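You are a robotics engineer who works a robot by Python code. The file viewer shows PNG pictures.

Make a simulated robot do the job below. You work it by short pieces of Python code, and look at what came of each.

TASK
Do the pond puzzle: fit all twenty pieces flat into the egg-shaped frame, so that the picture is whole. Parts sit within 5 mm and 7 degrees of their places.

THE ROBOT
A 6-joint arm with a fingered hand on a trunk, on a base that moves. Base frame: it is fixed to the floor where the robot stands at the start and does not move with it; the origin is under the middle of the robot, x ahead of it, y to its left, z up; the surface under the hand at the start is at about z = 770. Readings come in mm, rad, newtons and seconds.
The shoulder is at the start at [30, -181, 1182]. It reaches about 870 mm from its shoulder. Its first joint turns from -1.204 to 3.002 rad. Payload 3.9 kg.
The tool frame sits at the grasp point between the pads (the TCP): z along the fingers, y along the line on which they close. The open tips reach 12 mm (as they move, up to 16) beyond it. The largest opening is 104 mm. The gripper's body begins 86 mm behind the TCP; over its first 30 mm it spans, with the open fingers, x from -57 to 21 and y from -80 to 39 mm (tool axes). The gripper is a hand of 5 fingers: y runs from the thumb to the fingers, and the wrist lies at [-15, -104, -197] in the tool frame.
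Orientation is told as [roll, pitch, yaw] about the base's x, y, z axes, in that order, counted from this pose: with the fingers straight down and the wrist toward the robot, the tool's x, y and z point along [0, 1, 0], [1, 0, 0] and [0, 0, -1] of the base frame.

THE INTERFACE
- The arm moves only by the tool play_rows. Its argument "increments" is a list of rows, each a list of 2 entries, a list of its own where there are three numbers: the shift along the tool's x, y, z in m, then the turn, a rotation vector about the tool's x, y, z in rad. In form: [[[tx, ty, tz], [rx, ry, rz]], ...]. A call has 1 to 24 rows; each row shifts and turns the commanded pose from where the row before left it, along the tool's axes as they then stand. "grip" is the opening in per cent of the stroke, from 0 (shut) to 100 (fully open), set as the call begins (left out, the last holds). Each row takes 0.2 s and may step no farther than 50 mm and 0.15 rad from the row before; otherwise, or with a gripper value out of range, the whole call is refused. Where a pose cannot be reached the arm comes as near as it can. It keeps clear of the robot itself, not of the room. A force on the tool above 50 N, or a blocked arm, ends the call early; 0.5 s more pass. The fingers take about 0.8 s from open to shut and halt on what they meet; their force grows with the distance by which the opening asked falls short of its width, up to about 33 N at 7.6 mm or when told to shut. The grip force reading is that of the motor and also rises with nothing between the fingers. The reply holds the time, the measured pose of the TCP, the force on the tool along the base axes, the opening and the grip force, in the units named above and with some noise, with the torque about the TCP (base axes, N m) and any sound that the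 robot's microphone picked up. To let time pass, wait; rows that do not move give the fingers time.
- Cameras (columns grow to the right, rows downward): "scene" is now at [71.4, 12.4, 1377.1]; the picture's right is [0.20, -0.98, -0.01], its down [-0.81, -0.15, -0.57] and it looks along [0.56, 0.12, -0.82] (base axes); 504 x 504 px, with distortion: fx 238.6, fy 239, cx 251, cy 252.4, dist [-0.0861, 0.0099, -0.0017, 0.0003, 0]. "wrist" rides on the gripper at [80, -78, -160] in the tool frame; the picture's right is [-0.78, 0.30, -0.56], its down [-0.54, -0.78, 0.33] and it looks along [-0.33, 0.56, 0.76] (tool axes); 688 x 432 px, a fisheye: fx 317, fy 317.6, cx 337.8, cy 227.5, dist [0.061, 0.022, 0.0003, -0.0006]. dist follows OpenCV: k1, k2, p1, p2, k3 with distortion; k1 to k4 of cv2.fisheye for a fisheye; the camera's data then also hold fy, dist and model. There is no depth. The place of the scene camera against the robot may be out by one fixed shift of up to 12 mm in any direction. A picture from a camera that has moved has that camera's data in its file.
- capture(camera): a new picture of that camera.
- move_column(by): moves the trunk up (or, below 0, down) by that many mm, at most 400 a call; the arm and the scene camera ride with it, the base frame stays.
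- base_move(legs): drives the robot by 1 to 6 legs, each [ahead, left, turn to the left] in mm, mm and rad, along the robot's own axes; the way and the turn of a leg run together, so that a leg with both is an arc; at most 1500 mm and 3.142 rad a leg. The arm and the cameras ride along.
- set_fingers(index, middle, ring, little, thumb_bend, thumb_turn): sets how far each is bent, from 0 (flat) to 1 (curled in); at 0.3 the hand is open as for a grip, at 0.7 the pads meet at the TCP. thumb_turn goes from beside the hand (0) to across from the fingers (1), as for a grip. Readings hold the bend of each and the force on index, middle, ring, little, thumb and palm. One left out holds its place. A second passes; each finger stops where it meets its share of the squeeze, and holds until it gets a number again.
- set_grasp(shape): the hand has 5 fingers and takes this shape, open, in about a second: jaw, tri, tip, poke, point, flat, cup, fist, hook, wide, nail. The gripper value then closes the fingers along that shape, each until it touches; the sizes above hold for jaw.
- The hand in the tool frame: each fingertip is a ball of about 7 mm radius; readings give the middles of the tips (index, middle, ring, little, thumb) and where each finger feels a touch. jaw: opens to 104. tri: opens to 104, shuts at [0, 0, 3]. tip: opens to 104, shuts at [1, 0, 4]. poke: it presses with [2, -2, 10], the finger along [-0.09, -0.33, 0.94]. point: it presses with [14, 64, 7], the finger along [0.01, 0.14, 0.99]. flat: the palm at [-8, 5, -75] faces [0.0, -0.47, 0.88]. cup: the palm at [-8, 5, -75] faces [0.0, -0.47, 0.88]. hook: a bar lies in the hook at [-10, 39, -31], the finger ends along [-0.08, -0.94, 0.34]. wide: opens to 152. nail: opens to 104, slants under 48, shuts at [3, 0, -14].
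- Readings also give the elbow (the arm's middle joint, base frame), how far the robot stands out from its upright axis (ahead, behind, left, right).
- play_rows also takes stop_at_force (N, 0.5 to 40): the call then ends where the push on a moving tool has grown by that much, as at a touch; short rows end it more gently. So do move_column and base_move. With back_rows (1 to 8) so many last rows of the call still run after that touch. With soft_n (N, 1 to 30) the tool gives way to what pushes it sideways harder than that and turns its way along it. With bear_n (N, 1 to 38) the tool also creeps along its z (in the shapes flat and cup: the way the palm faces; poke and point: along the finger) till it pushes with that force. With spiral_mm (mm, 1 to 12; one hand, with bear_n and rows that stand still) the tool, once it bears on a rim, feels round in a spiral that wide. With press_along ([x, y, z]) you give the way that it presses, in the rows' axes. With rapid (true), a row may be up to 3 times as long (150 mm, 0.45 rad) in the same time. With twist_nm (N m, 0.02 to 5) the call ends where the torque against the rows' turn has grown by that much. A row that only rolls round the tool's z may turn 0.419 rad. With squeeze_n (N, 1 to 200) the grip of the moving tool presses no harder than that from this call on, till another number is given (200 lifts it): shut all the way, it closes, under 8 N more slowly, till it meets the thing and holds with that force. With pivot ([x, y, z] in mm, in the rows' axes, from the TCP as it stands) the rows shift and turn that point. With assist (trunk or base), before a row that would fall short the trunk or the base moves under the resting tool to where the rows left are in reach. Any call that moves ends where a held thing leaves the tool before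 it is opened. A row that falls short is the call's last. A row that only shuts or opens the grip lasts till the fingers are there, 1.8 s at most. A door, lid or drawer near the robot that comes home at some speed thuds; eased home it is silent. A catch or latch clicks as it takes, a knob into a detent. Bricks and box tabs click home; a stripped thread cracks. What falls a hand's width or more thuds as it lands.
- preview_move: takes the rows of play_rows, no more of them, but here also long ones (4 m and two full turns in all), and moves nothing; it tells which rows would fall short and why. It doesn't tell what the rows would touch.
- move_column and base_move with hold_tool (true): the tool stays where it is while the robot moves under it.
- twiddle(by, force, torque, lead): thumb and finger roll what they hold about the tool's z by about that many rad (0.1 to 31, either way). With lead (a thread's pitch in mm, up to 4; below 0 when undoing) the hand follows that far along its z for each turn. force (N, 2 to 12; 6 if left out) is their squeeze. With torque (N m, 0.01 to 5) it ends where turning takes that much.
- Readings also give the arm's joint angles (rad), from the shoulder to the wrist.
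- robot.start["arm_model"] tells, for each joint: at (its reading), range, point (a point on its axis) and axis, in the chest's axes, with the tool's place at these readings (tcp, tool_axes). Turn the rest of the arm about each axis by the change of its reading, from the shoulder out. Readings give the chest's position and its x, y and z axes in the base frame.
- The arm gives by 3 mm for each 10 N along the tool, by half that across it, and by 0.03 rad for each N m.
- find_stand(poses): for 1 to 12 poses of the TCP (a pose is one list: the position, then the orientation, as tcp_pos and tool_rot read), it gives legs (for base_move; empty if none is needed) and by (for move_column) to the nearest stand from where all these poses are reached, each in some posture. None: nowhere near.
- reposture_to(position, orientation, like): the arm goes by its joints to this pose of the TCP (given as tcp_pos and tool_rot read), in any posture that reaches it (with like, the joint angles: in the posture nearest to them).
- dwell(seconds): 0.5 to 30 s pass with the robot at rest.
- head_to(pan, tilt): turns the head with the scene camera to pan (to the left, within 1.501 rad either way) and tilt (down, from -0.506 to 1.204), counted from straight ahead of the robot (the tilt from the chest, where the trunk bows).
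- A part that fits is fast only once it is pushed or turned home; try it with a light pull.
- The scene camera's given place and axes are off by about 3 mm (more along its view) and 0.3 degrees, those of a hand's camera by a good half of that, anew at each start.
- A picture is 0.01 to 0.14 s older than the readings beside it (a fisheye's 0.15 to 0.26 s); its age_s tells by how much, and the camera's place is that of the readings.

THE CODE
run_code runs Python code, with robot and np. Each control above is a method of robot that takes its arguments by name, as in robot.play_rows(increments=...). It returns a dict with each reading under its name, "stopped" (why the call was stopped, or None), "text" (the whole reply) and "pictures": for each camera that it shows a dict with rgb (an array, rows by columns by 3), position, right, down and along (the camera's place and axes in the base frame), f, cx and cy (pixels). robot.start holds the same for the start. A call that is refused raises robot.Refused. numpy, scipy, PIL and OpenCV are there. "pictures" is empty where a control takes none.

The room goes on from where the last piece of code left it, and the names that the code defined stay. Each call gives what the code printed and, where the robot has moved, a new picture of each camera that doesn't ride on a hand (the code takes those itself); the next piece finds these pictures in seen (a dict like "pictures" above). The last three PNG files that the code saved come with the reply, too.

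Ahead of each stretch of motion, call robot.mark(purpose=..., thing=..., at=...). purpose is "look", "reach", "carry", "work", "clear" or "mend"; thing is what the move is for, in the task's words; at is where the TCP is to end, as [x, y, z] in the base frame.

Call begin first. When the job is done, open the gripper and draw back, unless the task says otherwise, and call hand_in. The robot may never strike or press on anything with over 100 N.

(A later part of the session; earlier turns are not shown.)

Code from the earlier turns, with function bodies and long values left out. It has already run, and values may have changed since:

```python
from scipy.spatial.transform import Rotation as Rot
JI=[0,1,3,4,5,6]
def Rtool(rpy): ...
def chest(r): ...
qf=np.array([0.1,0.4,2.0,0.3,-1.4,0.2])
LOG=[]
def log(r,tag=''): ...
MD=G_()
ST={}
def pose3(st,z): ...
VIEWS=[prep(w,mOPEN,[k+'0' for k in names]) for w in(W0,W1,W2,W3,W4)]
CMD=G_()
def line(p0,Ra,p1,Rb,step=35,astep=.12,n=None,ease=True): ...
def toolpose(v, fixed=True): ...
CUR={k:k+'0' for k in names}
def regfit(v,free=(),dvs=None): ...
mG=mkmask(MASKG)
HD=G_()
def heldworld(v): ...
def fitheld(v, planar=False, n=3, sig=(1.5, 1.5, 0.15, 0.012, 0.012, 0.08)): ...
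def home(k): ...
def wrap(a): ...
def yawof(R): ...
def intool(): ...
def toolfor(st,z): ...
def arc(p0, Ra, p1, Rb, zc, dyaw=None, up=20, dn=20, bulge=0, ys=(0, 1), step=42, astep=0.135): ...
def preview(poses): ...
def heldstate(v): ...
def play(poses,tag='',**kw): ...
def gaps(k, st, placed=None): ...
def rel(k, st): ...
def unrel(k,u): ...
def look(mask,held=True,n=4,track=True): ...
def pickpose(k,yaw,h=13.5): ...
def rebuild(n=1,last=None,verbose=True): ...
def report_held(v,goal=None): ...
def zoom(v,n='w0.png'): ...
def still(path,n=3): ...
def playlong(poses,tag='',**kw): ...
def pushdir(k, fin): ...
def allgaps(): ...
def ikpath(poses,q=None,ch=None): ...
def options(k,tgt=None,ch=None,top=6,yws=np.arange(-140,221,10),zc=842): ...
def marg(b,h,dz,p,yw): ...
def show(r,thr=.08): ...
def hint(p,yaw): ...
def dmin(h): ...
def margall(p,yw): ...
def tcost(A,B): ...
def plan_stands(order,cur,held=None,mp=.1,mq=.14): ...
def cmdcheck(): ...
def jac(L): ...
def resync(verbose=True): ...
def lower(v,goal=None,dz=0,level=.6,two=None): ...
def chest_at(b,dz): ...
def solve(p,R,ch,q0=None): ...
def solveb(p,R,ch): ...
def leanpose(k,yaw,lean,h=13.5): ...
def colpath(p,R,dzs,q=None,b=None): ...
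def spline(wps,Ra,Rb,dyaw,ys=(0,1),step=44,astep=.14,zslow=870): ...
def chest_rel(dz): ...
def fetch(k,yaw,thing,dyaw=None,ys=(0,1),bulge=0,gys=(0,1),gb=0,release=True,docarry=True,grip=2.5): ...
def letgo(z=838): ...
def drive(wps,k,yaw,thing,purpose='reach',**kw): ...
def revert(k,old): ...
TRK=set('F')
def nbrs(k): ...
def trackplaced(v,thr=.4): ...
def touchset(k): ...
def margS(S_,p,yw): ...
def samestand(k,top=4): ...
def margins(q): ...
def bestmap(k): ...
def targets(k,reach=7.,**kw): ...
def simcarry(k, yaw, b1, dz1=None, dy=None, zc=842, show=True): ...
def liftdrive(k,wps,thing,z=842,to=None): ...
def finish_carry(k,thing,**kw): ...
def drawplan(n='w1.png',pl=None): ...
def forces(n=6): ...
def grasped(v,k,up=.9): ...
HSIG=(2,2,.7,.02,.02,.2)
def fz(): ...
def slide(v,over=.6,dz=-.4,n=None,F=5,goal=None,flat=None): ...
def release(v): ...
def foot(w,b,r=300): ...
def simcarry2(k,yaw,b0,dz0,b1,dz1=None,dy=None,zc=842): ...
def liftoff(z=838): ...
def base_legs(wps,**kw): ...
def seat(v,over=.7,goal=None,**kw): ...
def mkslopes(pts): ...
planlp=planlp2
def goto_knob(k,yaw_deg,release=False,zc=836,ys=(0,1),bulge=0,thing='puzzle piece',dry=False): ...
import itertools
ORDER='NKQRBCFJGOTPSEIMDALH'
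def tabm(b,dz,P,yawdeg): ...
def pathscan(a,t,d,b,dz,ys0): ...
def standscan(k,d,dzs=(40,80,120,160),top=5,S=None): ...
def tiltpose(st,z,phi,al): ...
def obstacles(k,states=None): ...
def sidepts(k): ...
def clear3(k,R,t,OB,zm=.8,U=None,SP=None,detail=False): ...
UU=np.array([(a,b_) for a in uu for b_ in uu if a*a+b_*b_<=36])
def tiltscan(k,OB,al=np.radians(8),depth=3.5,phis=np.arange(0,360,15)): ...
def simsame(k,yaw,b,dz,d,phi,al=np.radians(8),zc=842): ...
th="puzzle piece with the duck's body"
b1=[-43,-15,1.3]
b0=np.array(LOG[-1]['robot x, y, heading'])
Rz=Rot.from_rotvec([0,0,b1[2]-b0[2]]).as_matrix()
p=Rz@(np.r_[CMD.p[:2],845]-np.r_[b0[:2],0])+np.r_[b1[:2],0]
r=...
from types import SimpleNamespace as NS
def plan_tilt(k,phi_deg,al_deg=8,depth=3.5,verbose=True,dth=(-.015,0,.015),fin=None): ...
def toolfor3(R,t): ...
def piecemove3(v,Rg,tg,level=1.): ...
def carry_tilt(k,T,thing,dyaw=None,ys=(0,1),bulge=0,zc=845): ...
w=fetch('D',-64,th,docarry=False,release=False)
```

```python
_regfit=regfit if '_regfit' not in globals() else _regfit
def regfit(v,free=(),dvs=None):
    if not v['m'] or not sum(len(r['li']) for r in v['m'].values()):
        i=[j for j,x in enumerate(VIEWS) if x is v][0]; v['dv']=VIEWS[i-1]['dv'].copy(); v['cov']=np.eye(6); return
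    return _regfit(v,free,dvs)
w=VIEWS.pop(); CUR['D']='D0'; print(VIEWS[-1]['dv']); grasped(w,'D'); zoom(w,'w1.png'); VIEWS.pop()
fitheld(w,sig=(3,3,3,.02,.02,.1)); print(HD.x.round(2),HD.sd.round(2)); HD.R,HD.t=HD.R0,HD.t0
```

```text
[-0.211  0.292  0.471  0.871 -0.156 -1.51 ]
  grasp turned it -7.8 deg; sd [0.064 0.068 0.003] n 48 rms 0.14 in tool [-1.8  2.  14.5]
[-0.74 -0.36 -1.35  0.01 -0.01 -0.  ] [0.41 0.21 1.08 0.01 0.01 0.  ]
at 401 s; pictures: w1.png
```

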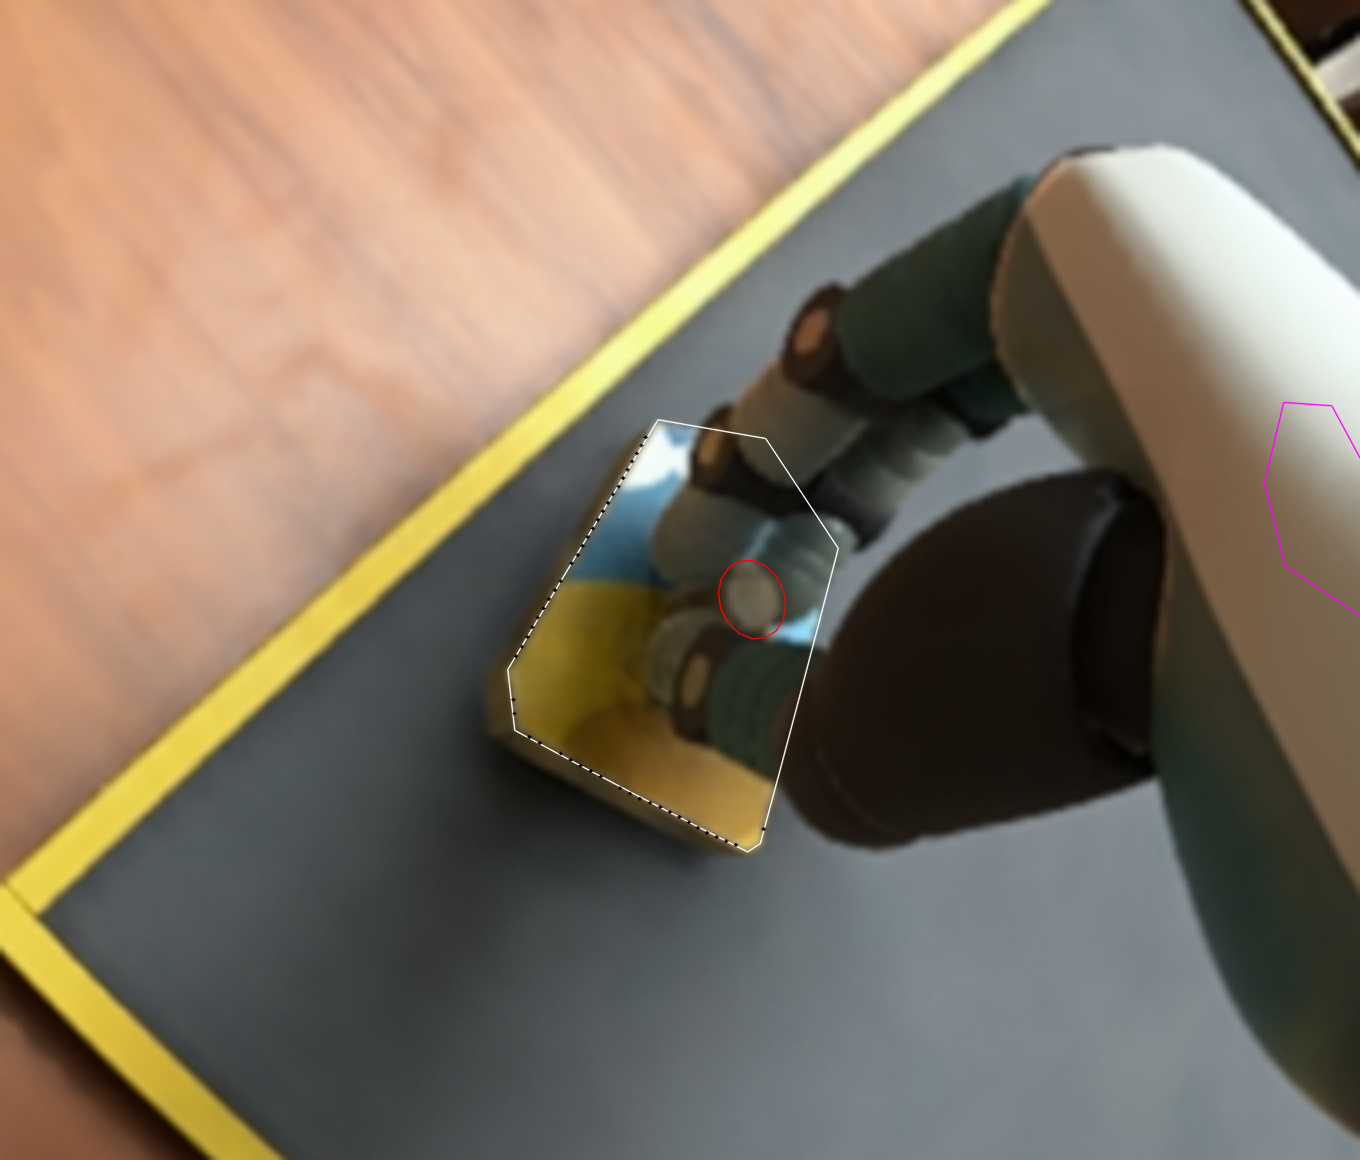

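```python
targets('D'); TI=plan_tilt('D',255); TRK.clear(); TRK.update('MPT'); v=carry_tilt('D',TI,th,dyaw=230,bulge=-70)
if v is not None: rebuild(1,2); targets('D'); TI=plan_tilt('D',255); report_held(v,TI.dip); zoom(v); allgaps()
```

```text
plan D final [ 0.699  1.397 -0.   ] (as they lie [1.366 0.626 0.001] ) drop off [-2.593  0.952  0.01 ] clear 1.73 viol 0.0 last [2.2, 1.1, 1.4] [2.2, 1.6, 1.8]
   final gaps {'G': [2.1, 1.5], 'C': [0.6, 0.4], 'T': [-0.5, -0.6], 'M': [2.6, 2.2]}
  tilt 255 h 9.9 dip [-2.5   1.5   0.01] c1 3.4 flat [-2.5  -0.75  0.01] front 0.1 rear 3.0 fin [ 1.47 -0.54  0.  ]
  carry (0, 1) -60 rows 38 margin 0.24 end 0.26 
  shifted:  P(-0.2,-0.9,0.3)
  BA n 35388 px 0.122 EG [165.36 118.6    0.2 ]; d [0.28]; df [0.8]; zr [787.19]; wr [21.15]; zt [786.58]; zb [780.77]; zp [789.48]; he [-1.36  1.47 -1.32  2.31 -3.71 -0.31]; fr [360.32 327.34  -1.46]
  plan D final [ 0.797  1.399 -0.   ] (as they lie [1.321 0.674 0.002] ) drop off [-3.313  1.399  0.   ] clear 1.54 viol 0.0 last [2.2, 1.1, 1.4] [2.2, 1.6, 1.8]
   final gaps {'G': [2.0, 1.4], 'C': [0.4, 0.3], 'T': [-0.5, -0.6], 'M': [2.4, 2.3]}
  tilt 255 h 10.0 dip [-2.5   1.75  0.  ] c1 3.3 flat [-2.5 -0.5  0. ] front 0.1 rear 2.9 fin [ 1.48 -0.64  0.  ]
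  cmd [381.  351.2 820. ] cam-cmd [ 0.9 -1.6  1.5] reg-cmd [ 0.4 -1.   0.9] [ 2. -2. -1.] F [0.4, -0.1, -0.5] grip 9.4 6.5
  inhand [ 0.04  0.37 -0.08] [ 1.1 -1.1  5.4] n 48 rms 0.12 | z-seat 17.7 tilt [-3.4 -6.9] err [ 0.99 -1.35] 6.4 deg clear -1.28
   B3 [1.26  0.389 0.009] {'C': [0.5, 0.2], 'G': [0.4, 0.3], 'J': [0.2, 0.0], 'R': [0.4, 0.5], 'N': [-0.1, -0.1], 'K': [0.2, 0.5]}
   C3 [ 1.102 -0.013  0.017] {'G': [0.0, 0.3], 'B': [0.2, 0.5], 'K': [-0.1, 0.2], 'Q': [0.1, 1.0], 'T': [0.3, 0.8]}
   E1 [-1.185  0.771 -0.005] {'I': [0.1, 0.5], 'M': [1.2, 1.1], 'S': [0.2, 0.1], 'e11': [-0.3, -0.5], 'e12': [-0.2, -0.3], 'e13': [0.0, -0.1]}
   F2 [2.165 0.413 0.001] {'R': [0.3, 0.1], 'J': [0.7, 0.1], 'O': [0.2, -0.0], 'e19': [0.4, 0.4], 'e20': [0.0, 0.1]}
   G1 [1.471 0.218 0.012] {'B': [0.3, 0.4], 'C': [0.3, 0.0], 'J': [1.0, 0.9]}
   I2 [-1.015  1.084 -0.013] {'E': [0.5, 0.1], 'e13': [0.8, 0.6], 'e14': [1.2, 0.7], 'e15': [1.3, 0.9]}
   J2 [2.067 0.097 0.014] {'B': [0.0, 0.2], 'G': [0.9, 1.0], 'O': [0.0, 0.3], 'F': [0.1, 0.7]}
   K3 [0.562 0.496 0.001] {'Q': [0.1, 0.1], 'C': [0.2, -0.1], 'B': [0.5, 0.2], 'N': [0.4, 0.0], 'e1': [0.0, 0.0], 'e2': [0.0, 0.1], 'e3': [0.1, 0.1]}
   M1 [-1.043  1.575  0.002] {'E': [1.1, 1.2], 'P': [-0.1, -0.5], 'S': [-0.1, 0.1]}
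   N5 [0.551 0.879 0.008] {'K': [0.0, 0.4], 'B': [-0.1, -0.1], 'R': [0.1, 0.2], 'e22': [0.7, 0.8], 'e23': [0.3, 0.5], 'e0': [0.0, 0.2], 'e1': [-0.1, 0.1]}
   O2 [2.701 0.213 0.005] {'F': [-0.0, 0.2], 'J': [0.3, 0.0], 'e17': [0.7, 0.8], 'e18': [0.3, 0.5], 'e19': [0.1, 0.1]}
   P5 [0.892 0.488 0.009] {'S': [1.7, 2.1], 'M': [-0.5, -0.1], 'T': [0.8, 1.2], 'e6': [-0.0, 0.1], 'e7': [0.2, 0.6], 'e8': [0.8, 1.1]}
   Q1 [0.784 0.08  0.   ] {'T': [0.1, 0.0], 'C': [1.0, 0.1], 'K': [0.1, 0.1], 'e3': [0.3, 0.3], 'e4': [0.4, 0.4], 'e5': [0.6, 0.6]}
   R4 [1.555 0.774 0.005] {'N': [0.3, 0.1], 'B': [0.5, 0.4], 'F': [0.1, 0.3], 'e20': [0.5, 0.6], 'e21': [0.3, 0.4], 'e22': [0.0, 0.1]}
   S1 [-0.756  0.302 -0.002] {'E': [0.1, 0.2], 'M': [0.1, -0.1], 'P': [2.1, 1.6], 'e8': [0.3, 0.2], 'e9': [0.1, 0.0], 'e10': [0.0, -0.1], 'e11': [-0.0, -0.1]}
   T2 [1.294 0.037 0.002] {'P': [1.2, 0.8], 'C': [0.8, 0.3], 'Q': [0.0, 0.1], 'e5': [0.4, 0.5], 'e6': [0.7, 0.8]}
at 411 s; pictures: scene, w0.png
```

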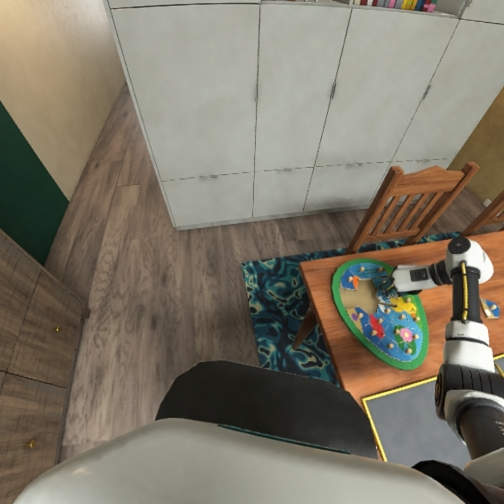

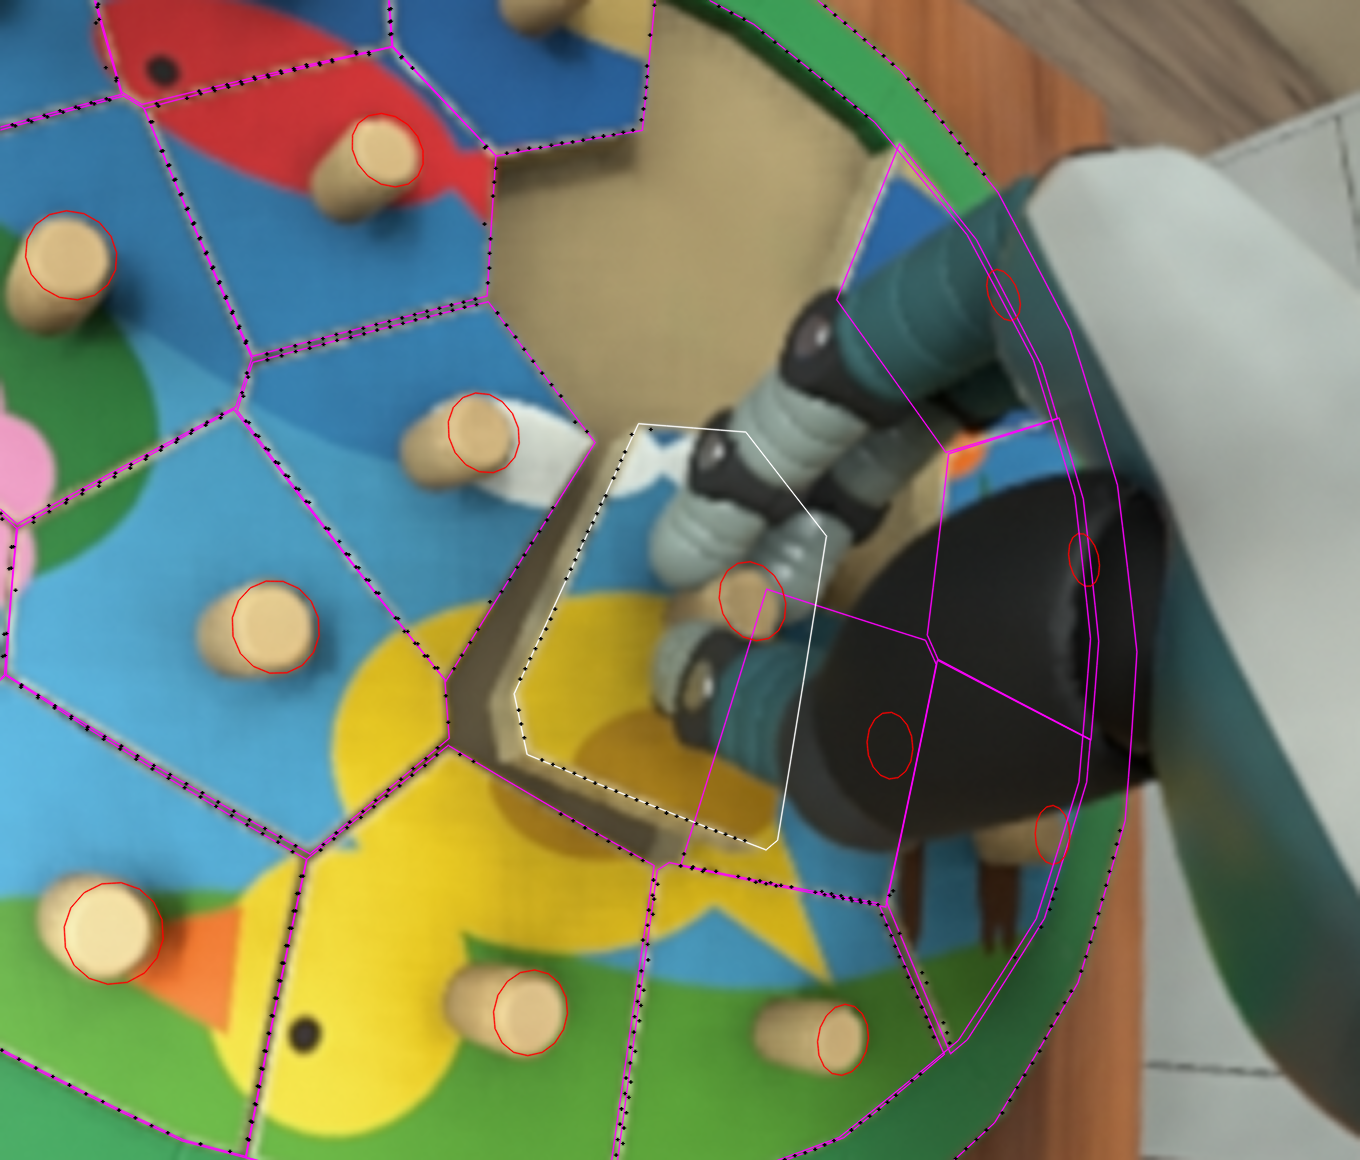

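```python
def nrows(pa,Ra,p0=None,R0_=None,mm=3,ang=.04):
    p0=CMD.p if p0 is None else p0; R0_=CMD.R if R0_ is None else R0_
    return max(1,int(np.ceil(max(np.linalg.norm(pa-p0)/mm,np.linalg.norm(Rot.from_matrix(Ra@R0_.T).as_rotvec())/ang))))
def report3(v,goal):
    report_held(v,goal); R,t=heldworld(v); X=sidepts(HD.k)@R.T+t; OB=obstacles(HD.k); st=heldstate(v)[0]
    print('   deepest %.1f highest bottom %.1f'%(X[:,2].min()-MD.zp,X[:len(X)//6,2].max()-MD.zp),'in:',clear3(HD.k,R,t,OB,zm=0,detail=True),'flat:',gaps(HD.k,st),'mean F',LOG[-1].get('mean force'))
def dip(v,T):
    z=heldstate(v)[1]; pa,Ra=piecemove3(v,*tiltpose(T.dip,min(z,T.z+6),T.ph,T.al),level=.7); pb,Rb=piecemove3(v,*tiltpose(T.dip,T.z,T.ph,T.al),level=.7)
    path=line(CMD.p,CMD.R,pa,Ra,n=nrows(pa,Ra))+line(pa,Ra,pb,Rb,n=2,ease=False); pv=preview(path)
    if pv: print(pv); return v
    touchset(HD.k); r=play(still(path),'dip',stop_at_force=2.5)
    if r['stopped']: resync(False)
    v=look(mG); report3(v,T.dip); return v
def levelin(v,T,over=0.,dz=-.2):
    o=np.r_[T.u*over,0]; pa,Ra=piecemove3(v,*tiltpose(T.fwd+o,T.z-.5,T.ph,T.al),level=0.); pb,Rb=piecemove3(v,*pose3(T.flat+o,MD.zp+dz))
    path=line(CMD.p,CMD.R,pa,Ra,n=2,ease=False)+line(pa,Ra,pb,Rb,n=5,ease=False); pv=preview(path)
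    if pv: print(pv); return v
    r=play(still(path),'level',stop_at_force=6)
    if r['stopped']: resync(False)
    v=look(mG); report3(v,T.flat); return v
v=dip(v,TI); zoom(v)
```

```text
cmd [380.  352.4 812.2] cam-cmd [-0.6 -3.2  0.7] reg-cmd [-0.7 -1.9  0.4] [-1. -6.  0.] F [0.2, -0.3, 0.1] grip 10.2 7.5
  inhand [ 0.02  0.36 -0.1 ] [ 1.  -0.9  5.1] n 50 rms 0.08 | z-seat 9.4 tilt [-2.8 -7.4] err [-1.08 -0.9 ] 0.0 deg clear 1.05
   deepest -3.7 highest bottom 3.3 in: {'C': 4.2, 'G': 2.3, 'T': 4.6} flat: {'G': [1.6, 1.1], 'C': [3.5, 3.3], 'T': [4.7, 4.7], 'M': [1.8, 1.8]} mean F [0.27, 0.07, -0.24]
at 413 s; pictures: scene, w0.png
```

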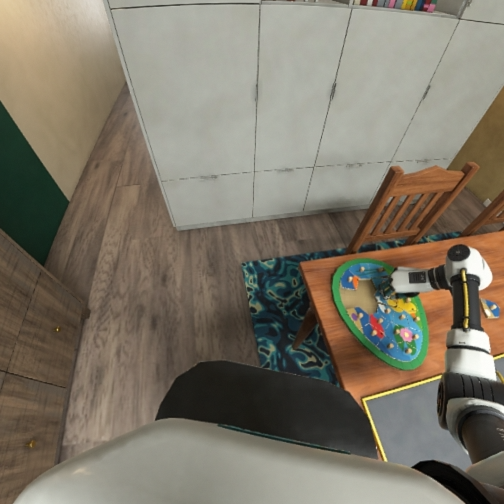

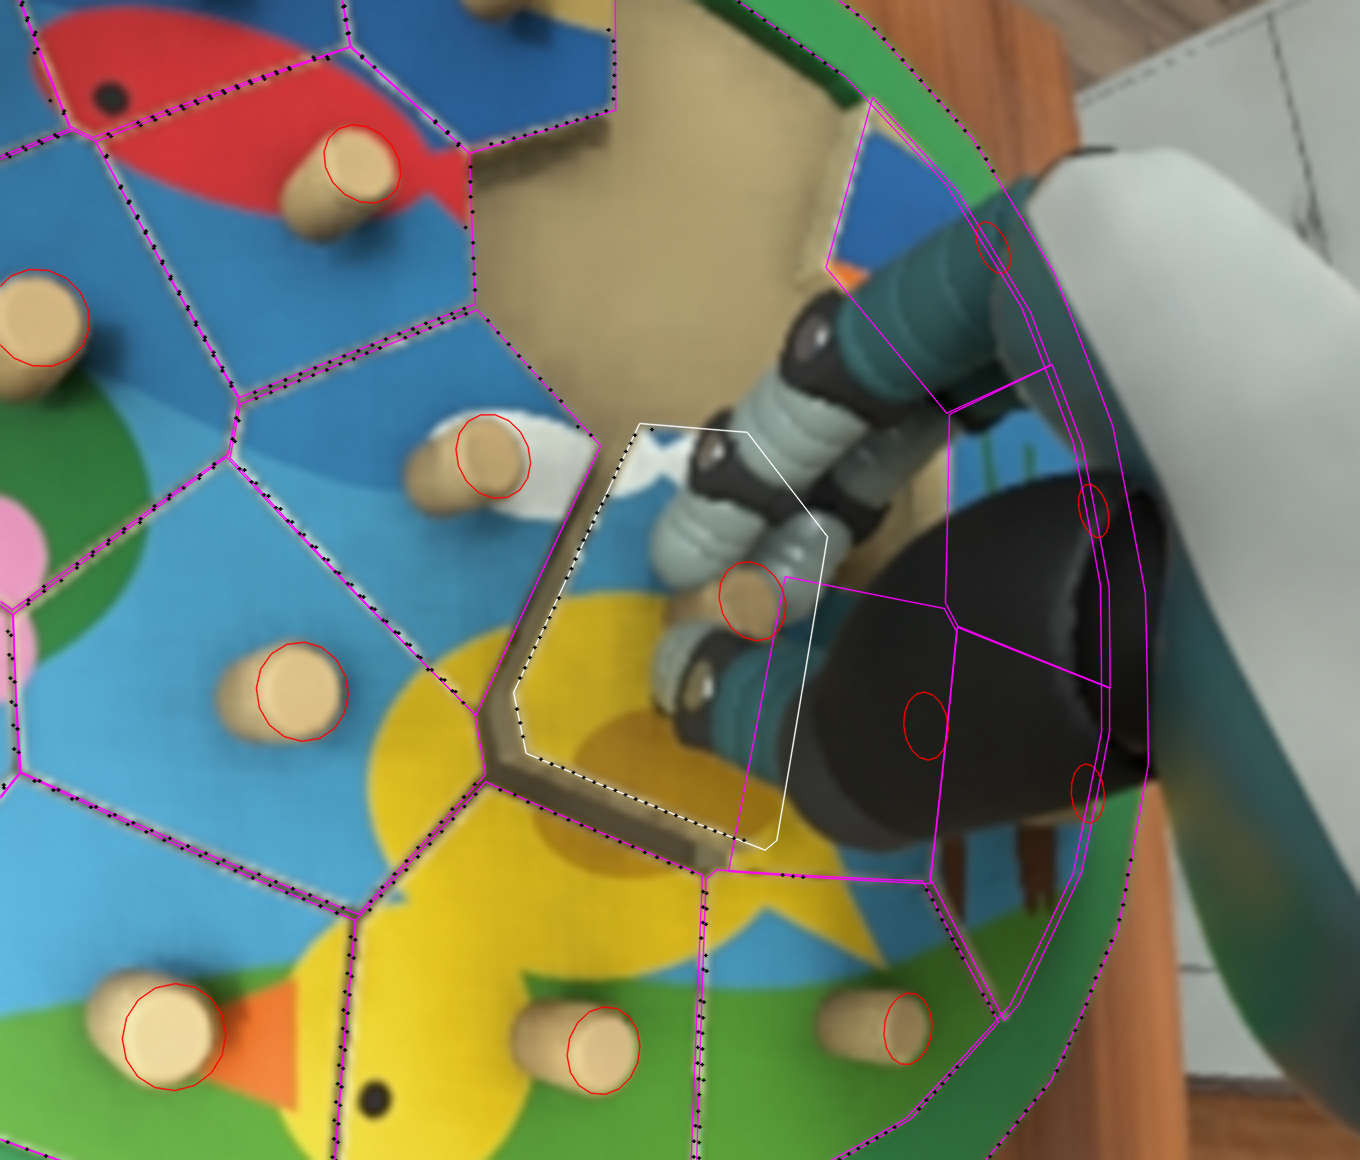

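```python
v=levelin(v,TI)
if heldstate(v)[1]<MD.zp+2.5: print(pushdir('D',HD.fin)); v=slide(v,over=.7)
zoom(v)
```

```text
cmd [381.7 352.8 802.9] cam-cmd [-0.5 -0.   1.7] reg-cmd [-0.2 -0.6  1. ] [-0. -3.  2.] F [0.6, 0.1, 0.2] grip 9.7 7.5
  inhand [0.06 0.52 0.14] [ 0.7 -0.7  1.5] n 50 rms 0.10 | z-seat 0.6 tilt [ 0.5 -0.2] err [0.49 1.32] -3.5 deg clear -0.00
   deepest -9.7 highest bottom -9.0 in: {'C': 1.9, 'G': -0.0, 'M': 0.2, 'P': 2.3, 'T': 1.8} flat: {'G': [3.8, -0.0], 'C': [2.7, 1.9], 'T': [4.6, 1.8], 'M': [3.5, 0.0]} mean F [0.2, 0.44, 1.16]
[ 0.867 -0.212]
  cmd [385.9 351.1 802.5] cam-cmd [ 0.2 -0.8  1. ] reg-cmd [-0.1 -0.9  0.9] [-2. -2. -2.] F [-1.9, -0.7, 2.7] grip 14.4 7.6
  inhand [-0.58 -1.32 -0.08] [ 0.5  0.1 -0.7] n 52 rms 0.14 | z-seat -0.6 tilt [-0.4 -0.1] err [-0.57  0.02] -0.9 deg clear -0.38
   mean F [-2.07, -0.78, 1.8] gaps {'G': [2.2, 0.8], 'C': [0.5, 0.2], 'T': [0.4, -0.4], 'M': [3.0, 2.0]}
   flat: err [-0.59 -0.22] -0.8 gaps {'G': [1.9, 0.6], 'C': [0.3, 0.1], 'T': [0.3, -0.4], 'M': [3.2, 2.3]}
at 417 s; pictures: scene, w0.png
```

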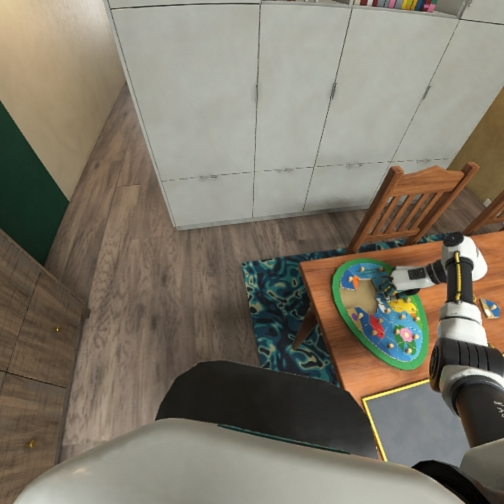

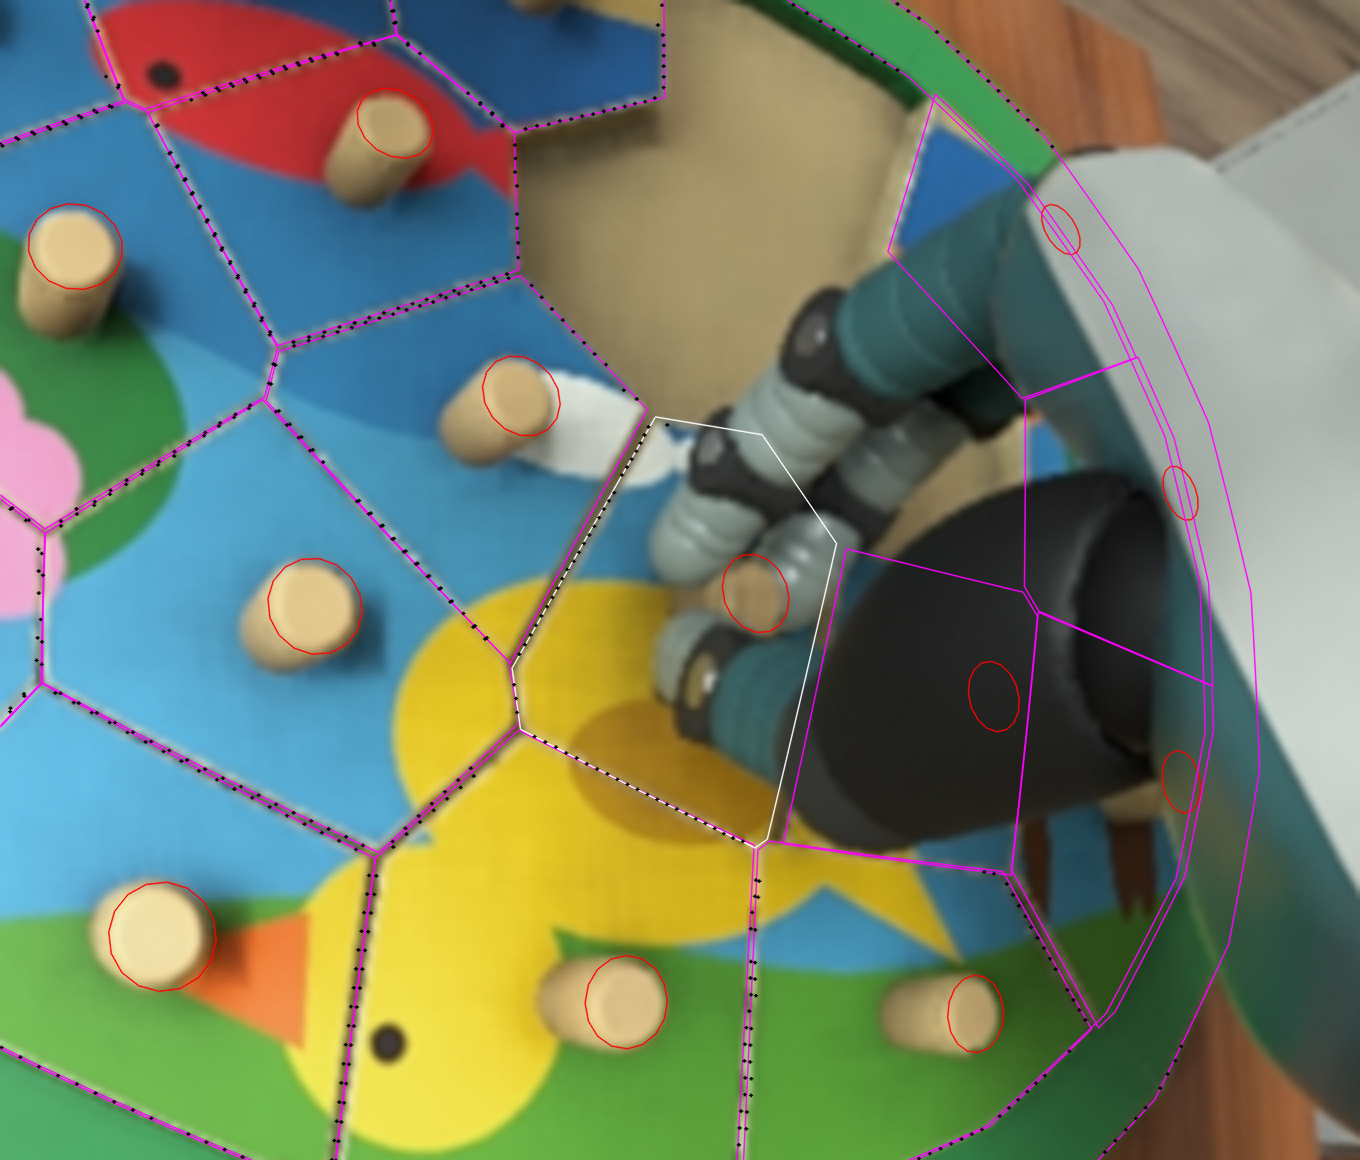

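```python
w=release(v); rebuild(1,3)
done=[x for x in ORDER if CUR[x] and CUR[x][1]!='0']; fx={x:rel(x,ST[CUR[x]]) for x in done}; b=LOG[-1]['robot x, y, heading']
for o in itertools.permutations('ALH'):
    p0,_,_=planlp(done+list(o),fx,gmin=.0); p_,_,_=planlp(done+list(o),fx,gmin=.05,loose=.02); print(''.join(o),[float(round(p0[x][2],1)) for x in o],[float(round(p_[x][2],1)) for x in o])
    plan_stands(''.join(o),[b[0],b[1],b[2],80],mp=.17,mq=.25)
```

```text
shifted:  D(0.3,0.6,-0.3)
  release moved D [0.33 0.63] -0.3 tool axes [-0.69 -0.16] gaps {'G': [2.7, 1.2], 'C': [0.8, 0.5], 'T': [0.2, -0.6], 'M': [2.6, 1.5]}
  BA n 38680 px 0.128 EG [165.36 118.59   0.2 ]; d [0.28]; df [0.82]; zr [786.59]; wr [21.15]; zt [785.99]; zb [780.13]; zp [788.91]; he [-1.68  1.73 -0.84  2.14 -3.52 -0.21]; fr [360.32 327.28  -1.46]
ALH [2.2, 1.0, 1.6] [2.2, 1.7, 1.8]
total 23.6
A [-61.69 180.     1.3   80.  ] [-205.19   40.      1.     80.  ] [30.   13.68  0.2   0.28]
L [-205.19   40.      1.    160.  ] [-148.69   75.      1.1   160.  ] [-10.    -5.45   0.18   0.29]
H [-148.69   75.      1.1   160.  ] [-216.78  145.      1.1   160.  ] [-10.   -46.57   0.22   0.26]
AHL [2.2, 1.6, 1.0] [2.2, 1.8, 1.7]
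total 24.9
A [-61.69 180.     1.3   80.  ] [-142.49  110.      1.3    80.  ] [20.   13.68  0.25  0.33]
H [-48.55 -30.     0.8   80.  ] [-209.05   75.      0.8    80.  ] [ 90.   -46.57   0.25   0.3 ]
L [-209.05   75.      0.8    80.  ] [-209.05   75.      1.1    80.  ] [-30.    -5.45   0.2    0.33]
LAH [1.0, 2.2, 1.6] [1.8, 2.2, 1.8]
total 25.9
L [-84.11   5.     0.6   80.  ] [-61.69 180.     1.3   80.  ] [80.   -5.45  0.23  0.28]
A [-61.69 180.     1.3   80.  ] [-146.36  145.      1.3    80.  ] [10.   13.68  0.26  0.32]
H [-156.42  145.      0.8    80.  ] [-224.51  215.      0.8    80.  ] [  0.   -46.57   0.23   0.26]
LHA [1.0, 1.9, 1.5] [1.9, 1.9, 1.8]
total 24.0
L [-45.88   5.     0.6   80.  ] [-144.82   40.      0.8    80.  ] [110.    -5.45   0.22   0.31]
H [-144.82   40.      0.8    80.  ] [-139.79   40.      1.2    80.  ] [ 30.   -46.57   0.23   0.28]
A [-61.69 180.     1.3   80.  ] [-150.22  180.      1.3    80.  ] [10.   13.68  0.26  0.31]
HAL [2.6, 1.5, 1.0] [2.3, 1.9, 1.8]
total 27.2
H [-48.55 -30.     0.8   80.  ] [-46.22  40.     1.4   80.  ] [ 90.   -46.57   0.25   0.25]
A [-46.22  40.     1.4   40.  ] [-127.03  -30.      1.4    40.  ] [20.   13.68  0.27  0.42]
L [-133.22  -65.      0.7    40.  ] [-133.22  -65.      1.     40.  ] [90.   -5.45  0.18  0.34]
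HLA [2.6, 1.0, 1.5] [2.2, 1.9, 1.9]
total 23.8
H [-48.55 -30.     0.8   80.  ] [-209.05   75.      0.8    80.  ] [ 90.   -46.57   0.25   0.3 ]
L [-209.05   75.      0.8    80.  ] [-209.05   75.      1.1    80.  ] [-30.    -5.45   0.2    0.33]
A [-61.69 180.     1.3   80.  ] [-150.22  180.      1.3    80.  ] [10.   13.68  0.26  0.31]
at 418 s; pictures: scene
```

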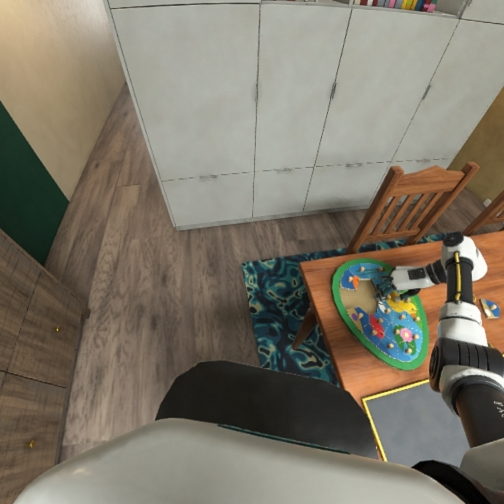

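```python
def evalorder(o,loose=False):
    p_,_,_=planlp(done+list(o),fx,gmin=.05 if loose else 0.,loose=.02 if loose else None); sv=dict(CUR); tmp=[]
    for k in o:
        fin=unrel(k,p_[k][0]); res=[]
        for ph in range(0,360,15):
            T=plan_tilt(k,ph,verbose=False,dth=(0,),fin=fin); res.append((round(float(min(T.c1,T.c3+2*min(T.cf,0))),1),ph,round(float(T.c1),1),round(float(T.c3),1)))
        print('  ',k,sorted(res,reverse=True)[:6]); ST[k+'z']=fin; CUR[k]=k+'z'; tmp.append(k+'z')
    for s in tmp: del ST[s]
    CUR.update(sv)
for o in('ALH','LHA','HLA'): print(o); evalorder(o)
```

```text
ALH
   A [(3.3, 300, 3.3, 3.3), (3.3, 285, 3.4, 3.3), (3.3, 270, 3.3, 3.3), (3.3, 255, 3.3, 3.3), (3.3, 90, 3.3, 3.3), (3.3, 75, 3.3, 3.3)]
   L [(1.4, 345, 3.4, 1.4), (1.4, 0, 3.3, 1.4), (1.2, 165, 3.3, 1.2), (1.2, 150, 3.3, 1.2), (1.0, 330, 3.3, 1.0), (1.0, 315, 3.3, 1.0)]
   H [(2.2, 345, 2.7, 2.2), (2.2, 0, 3.3, 2.2), (1.8, 180, 2.3, 1.8), (1.8, 165, 2.3, 1.8), (1.8, 150, 3.4, 1.8), (1.8, 135, 3.3, 1.8)]
LHA
   L [(1.4, 345, 3.4, 1.4), (1.4, 0, 3.3, 1.4), (1.2, 165, 3.4, 1.2), (1.2, 150, 3.4, 1.2), (1.2, 135, 3.4, 1.2), (1.1, 330, 3.3, 1.1)]
   H [(3.1, 240, 3.3, 3.1), (3.1, 225, 3.3, 3.1), (3.1, 210, 3.3, 3.1), (3.1, 60, 3.3, 3.1), (2.4, 345, 2.9, 2.4), (2.4, 195, 2.4, 3.1)]
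   A [(2.2, 315, 3.3, 2.2), (2.2, 180, 2.3, 2.2), (2.2, 165, 2.3, 2.2), (2.1, 345, 3.3, 2.1), (2.1, 330, 3.3, 2.1), (1.5, 0, 3.3, 1.5)]
HLA
   H [(3.3, 345, 3.4, 3.3), (3.3, 255, 3.3, 3.3), (3.3, 240, 3.3, 3.3), (3.3, 225, 3.3, 3.3), (3.3, 210, 3.3, 3.3), (3.3, 195, 3.3, 3.3)]
   L [(1.3, 345, 1.3, 1.4), (1.3, 0, 1.3, 1.4), (1.2, 165, 2.2, 1.2), (1.2, 150, 2.0, 1.2), (1.2, 135, 1.6, 1.2), (1.0, 330, 1.3, 1.0)]
   A [(2.1, 345, 3.3, 2.1), (2.1, 330, 3.3, 2.1), (2.1, 180, 2.3, 2.1), (2.1, 165, 2.3, 2.1), (1.6, 315, 3.3, 1.6), (1.4, 195, 2.3, 1.4)]
at 418 s; pictures: none, as the robot has not moved
```

```python
def simmove(k,yaw,b0,dz0,b1,dz1,phi,zc=845):
    ch0=chest_at(b0,dz0); p,R=pickpose(k,np.radians(yaw)); best0=None
    for q0 in([.1,.4,2,.3,-1.4,-(np.radians(yaw)-b0[2])+.3],[.5,.7,.8,.3,-.9,-(np.radians(yaw)-b0[2])-.3]):
        r=solve(p,R,ch0,np.array(q0))
        if best0 is None or r[1]>best0[1]: best0=r
    q,m0,el=best0; p[2]=zc; q,m1,el=solve(p,R,ch0,q)
    if min(m0,m1)<0: return round(float(m0),2),round(float(m1),2)
    Rz=Rot.from_rotvec([0,0,b1[2]-b0[2]]).as_matrix(); p=Rz@(p-np.r_[b0[:2],0])+np.r_[b1[:2],0]; R=Rz@R
    t=home(k); d=wrap(t[2]-ST[CUR[k]][2]); Rb=Rtool([0,0,np.radians(yaw)+d]); Rt=tiltpose(t,0,np.radians(phi),np.radians(8))[0]@pose3(t,0)[0].T@Rb; best=None
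    for bl in(0,-60,-120):
        for ys in((0,1),(0,.7),(.3,1)):
            path=arc(p,R,np.r_[t[:2],MD.zp+31],Rt,zc,dyaw=d-(b1[2]-b0[2]),up=0,dn=12,ys=ys,bulge=bl,step=44,astep=.14)+[(np.r_[t[:2],MD.zp+24],Rt),(np.r_[t[:2],MD.zp+14],Rb)]; Q,mg=ikpath(path,q,chest_at(b1,dz1))
            if best is None or mg.min()>best[0]+.03: best=(round(float(mg.min()),2),mg[-2:].round(2).tolist(),bl,ys,Q[-1].round(2).tolist())
    return round(float(m0),2),round(float(m1),2),best
for b0 in([-64,180,1.3],[-62,160,1.33]):
  for yaw in(15,25):
    for b1 in([-205,40,1.0],[-150,110,1.3],[-190,60,1.15]): print('A',b0,yaw,b1,simmove('A',yaw,b0,80,b1,80,85))
```

```text
A [-64, 180, 1.3] 15 [-205, 40, 1.0] (0.27, 0.37, (0.17, [0.17, 0.18], 0, (0, 1), [0.31, -0.1, 1.44, -0.41, -1.17, 0.56]))
A [-64, 180, 1.3] 15 [-150, 110, 1.3] (0.27, 0.37, (0.3, [0.3, 0.36], -60, (0, 1), [-0.18, 0.2, 1.95, -0.28, -1.33, 0.89]))
A [-64, 180, 1.3] 15 [-190, 60, 1.15] (0.27, 0.37, (0.31, [0.36, 0.31], 0, (0, 1), [0.14, 0.05, 1.65, -0.32, -1.26, 0.68]))
A [-64, 180, 1.3] 25 [-205, 40, 1.0] (0.24, 0.32, (0.24, [0.24, 0.24], 0, (0, 1), [0.29, -0.06, 1.49, -0.26, -1.15, 0.36]))
A [-64, 180, 1.3] 25 [-150, 110, 1.3] (0.24, 0.32, (0.37, [0.44, 0.5], -120, (0, 1), [-0.22, 0.27, 1.99, -0.16, -1.26, 0.77]))
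A [-64, 180, 1.3] 25 [-190, 60, 1.15] (0.24, 0.32, (0.35, [0.43, 0.37], -60, (0, 1), [0.11, 0.1, 1.7, -0.18, -1.22, 0.51]))
A [-62, 160, 1.33] 15 [-205, 40, 1.0] (0.26, 0.37, (0.17, [0.17, 0.18], 0, (0, 1), [0.31, -0.1, 1.44, -0.41, -1.17, 0.56]))
A [-62, 160, 1.33] 15 [-150, 110, 1.3] (0.26, 0.37, (0.3, [0.3, 0.36], -60, (0, 1), [-0.18, 0.2, 1.95, -0.28, -1.33, 0.89]))
A [-62, 160, 1.33] 15 [-190, 60, 1.15] (0.26, 0.37, (0.31, [0.36, 0.31], 0, (0, 1), [0.14, 0.05, 1.65, -0.32, -1.26, 0.68]))
A [-62, 160, 1.33] 25 [-205, 40, 1.0] (0.24, 0.32, (0.24, [0.24, 0.24], 0, (0, 1), [0.29, -0.06, 1.49, -0.26, -1.15, 0.36]))
A [-62, 160, 1.33] 25 [-150, 110, 1.3] (0.24, 0.32, (0.36, [0.44, 0.5], -120, (0, 1), [-0.22, 0.27, 1.99, -0.16, -1.26, 0.77]))
A [-62, 160, 1.33] 25 [-190, 60, 1.15] (0.24, 0.32, (0.37, [0.43, 0.37], -120, (0, 1), [0.11, 0.1, 1.7, -0.18, -1.22, 0.51]))
at 418 s; pictures: none, as the robot has not moved
```

```python
th="puzzle piece with sand and a white shell"
liftoff(); r=drive([(-65,168,1.32)],'A',23,th)
if not r['stopped']:
    w=fetch('A',23,th,docarry=False,release=False)
    if w is not None and HD.k=='A':
        if not w['m']: VIEWS.pop()
        r=liftdrive('A',[(-195,50,1.08)],th,z=845)
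```

```text
base [-63.3   171.2     1.323] d 243 cmd [361.8 549.6 838. ] read [363.3, 546.5, 838.6] t 421.5
  resync [ 0.4 -2.9  0.5] [-1.2 -1.6 -9. ]
  reach (0, 1) 50 rows 21 margin 0.2 
  cmd [748.6 288.2 822.1] cam-cmd [ 0.1 -1.7  1.8] reg-cmd [1.  0.  0.6] [  5. -10.   2.] F [-1.2, -0.9, -0.4] grip 0.1 32.5
  knob [ 0.3  0.5 42.6]
  grip 13.7 7.7 [8.1, 7.4, 0.0, 0.1, 11.1, 0.0] [-0.4, 0.3, 0.5] 430.5
  grasp turned it -0.7 deg; sd [0.109 0.081 0.005] n 43 rms 0.12 in tool [ 0.6  3.5 12.5]
  plan A final [-0.059 -0.816 -0.   ] (as they lie [-1.917 -0.303 -0.013] ) drop off [ 2.455 -0.747 -0.005] clear 2.1 viol 0.0 last [2.2, 1.0, 1.6] [2.2, 1.7, 1.8]
   final gaps {'O': [3.5, 3.2], 'I': [1.9, 2.6], 'e15': [0.1, 0.1], 'e16': [-0.0, -0.0], 'e17': [-0.0, -0.0]}
  base [-195.1    54.5     1.08] d 386 cmd [619.5 -27.1 845. ] read [623.5, -29.3, 843.7] t 434.7
  resync [ 0.8 -1.8  1. ] [-0.5 -3.3  2. ]
at 435 s; pictures: scene, w1.png
```

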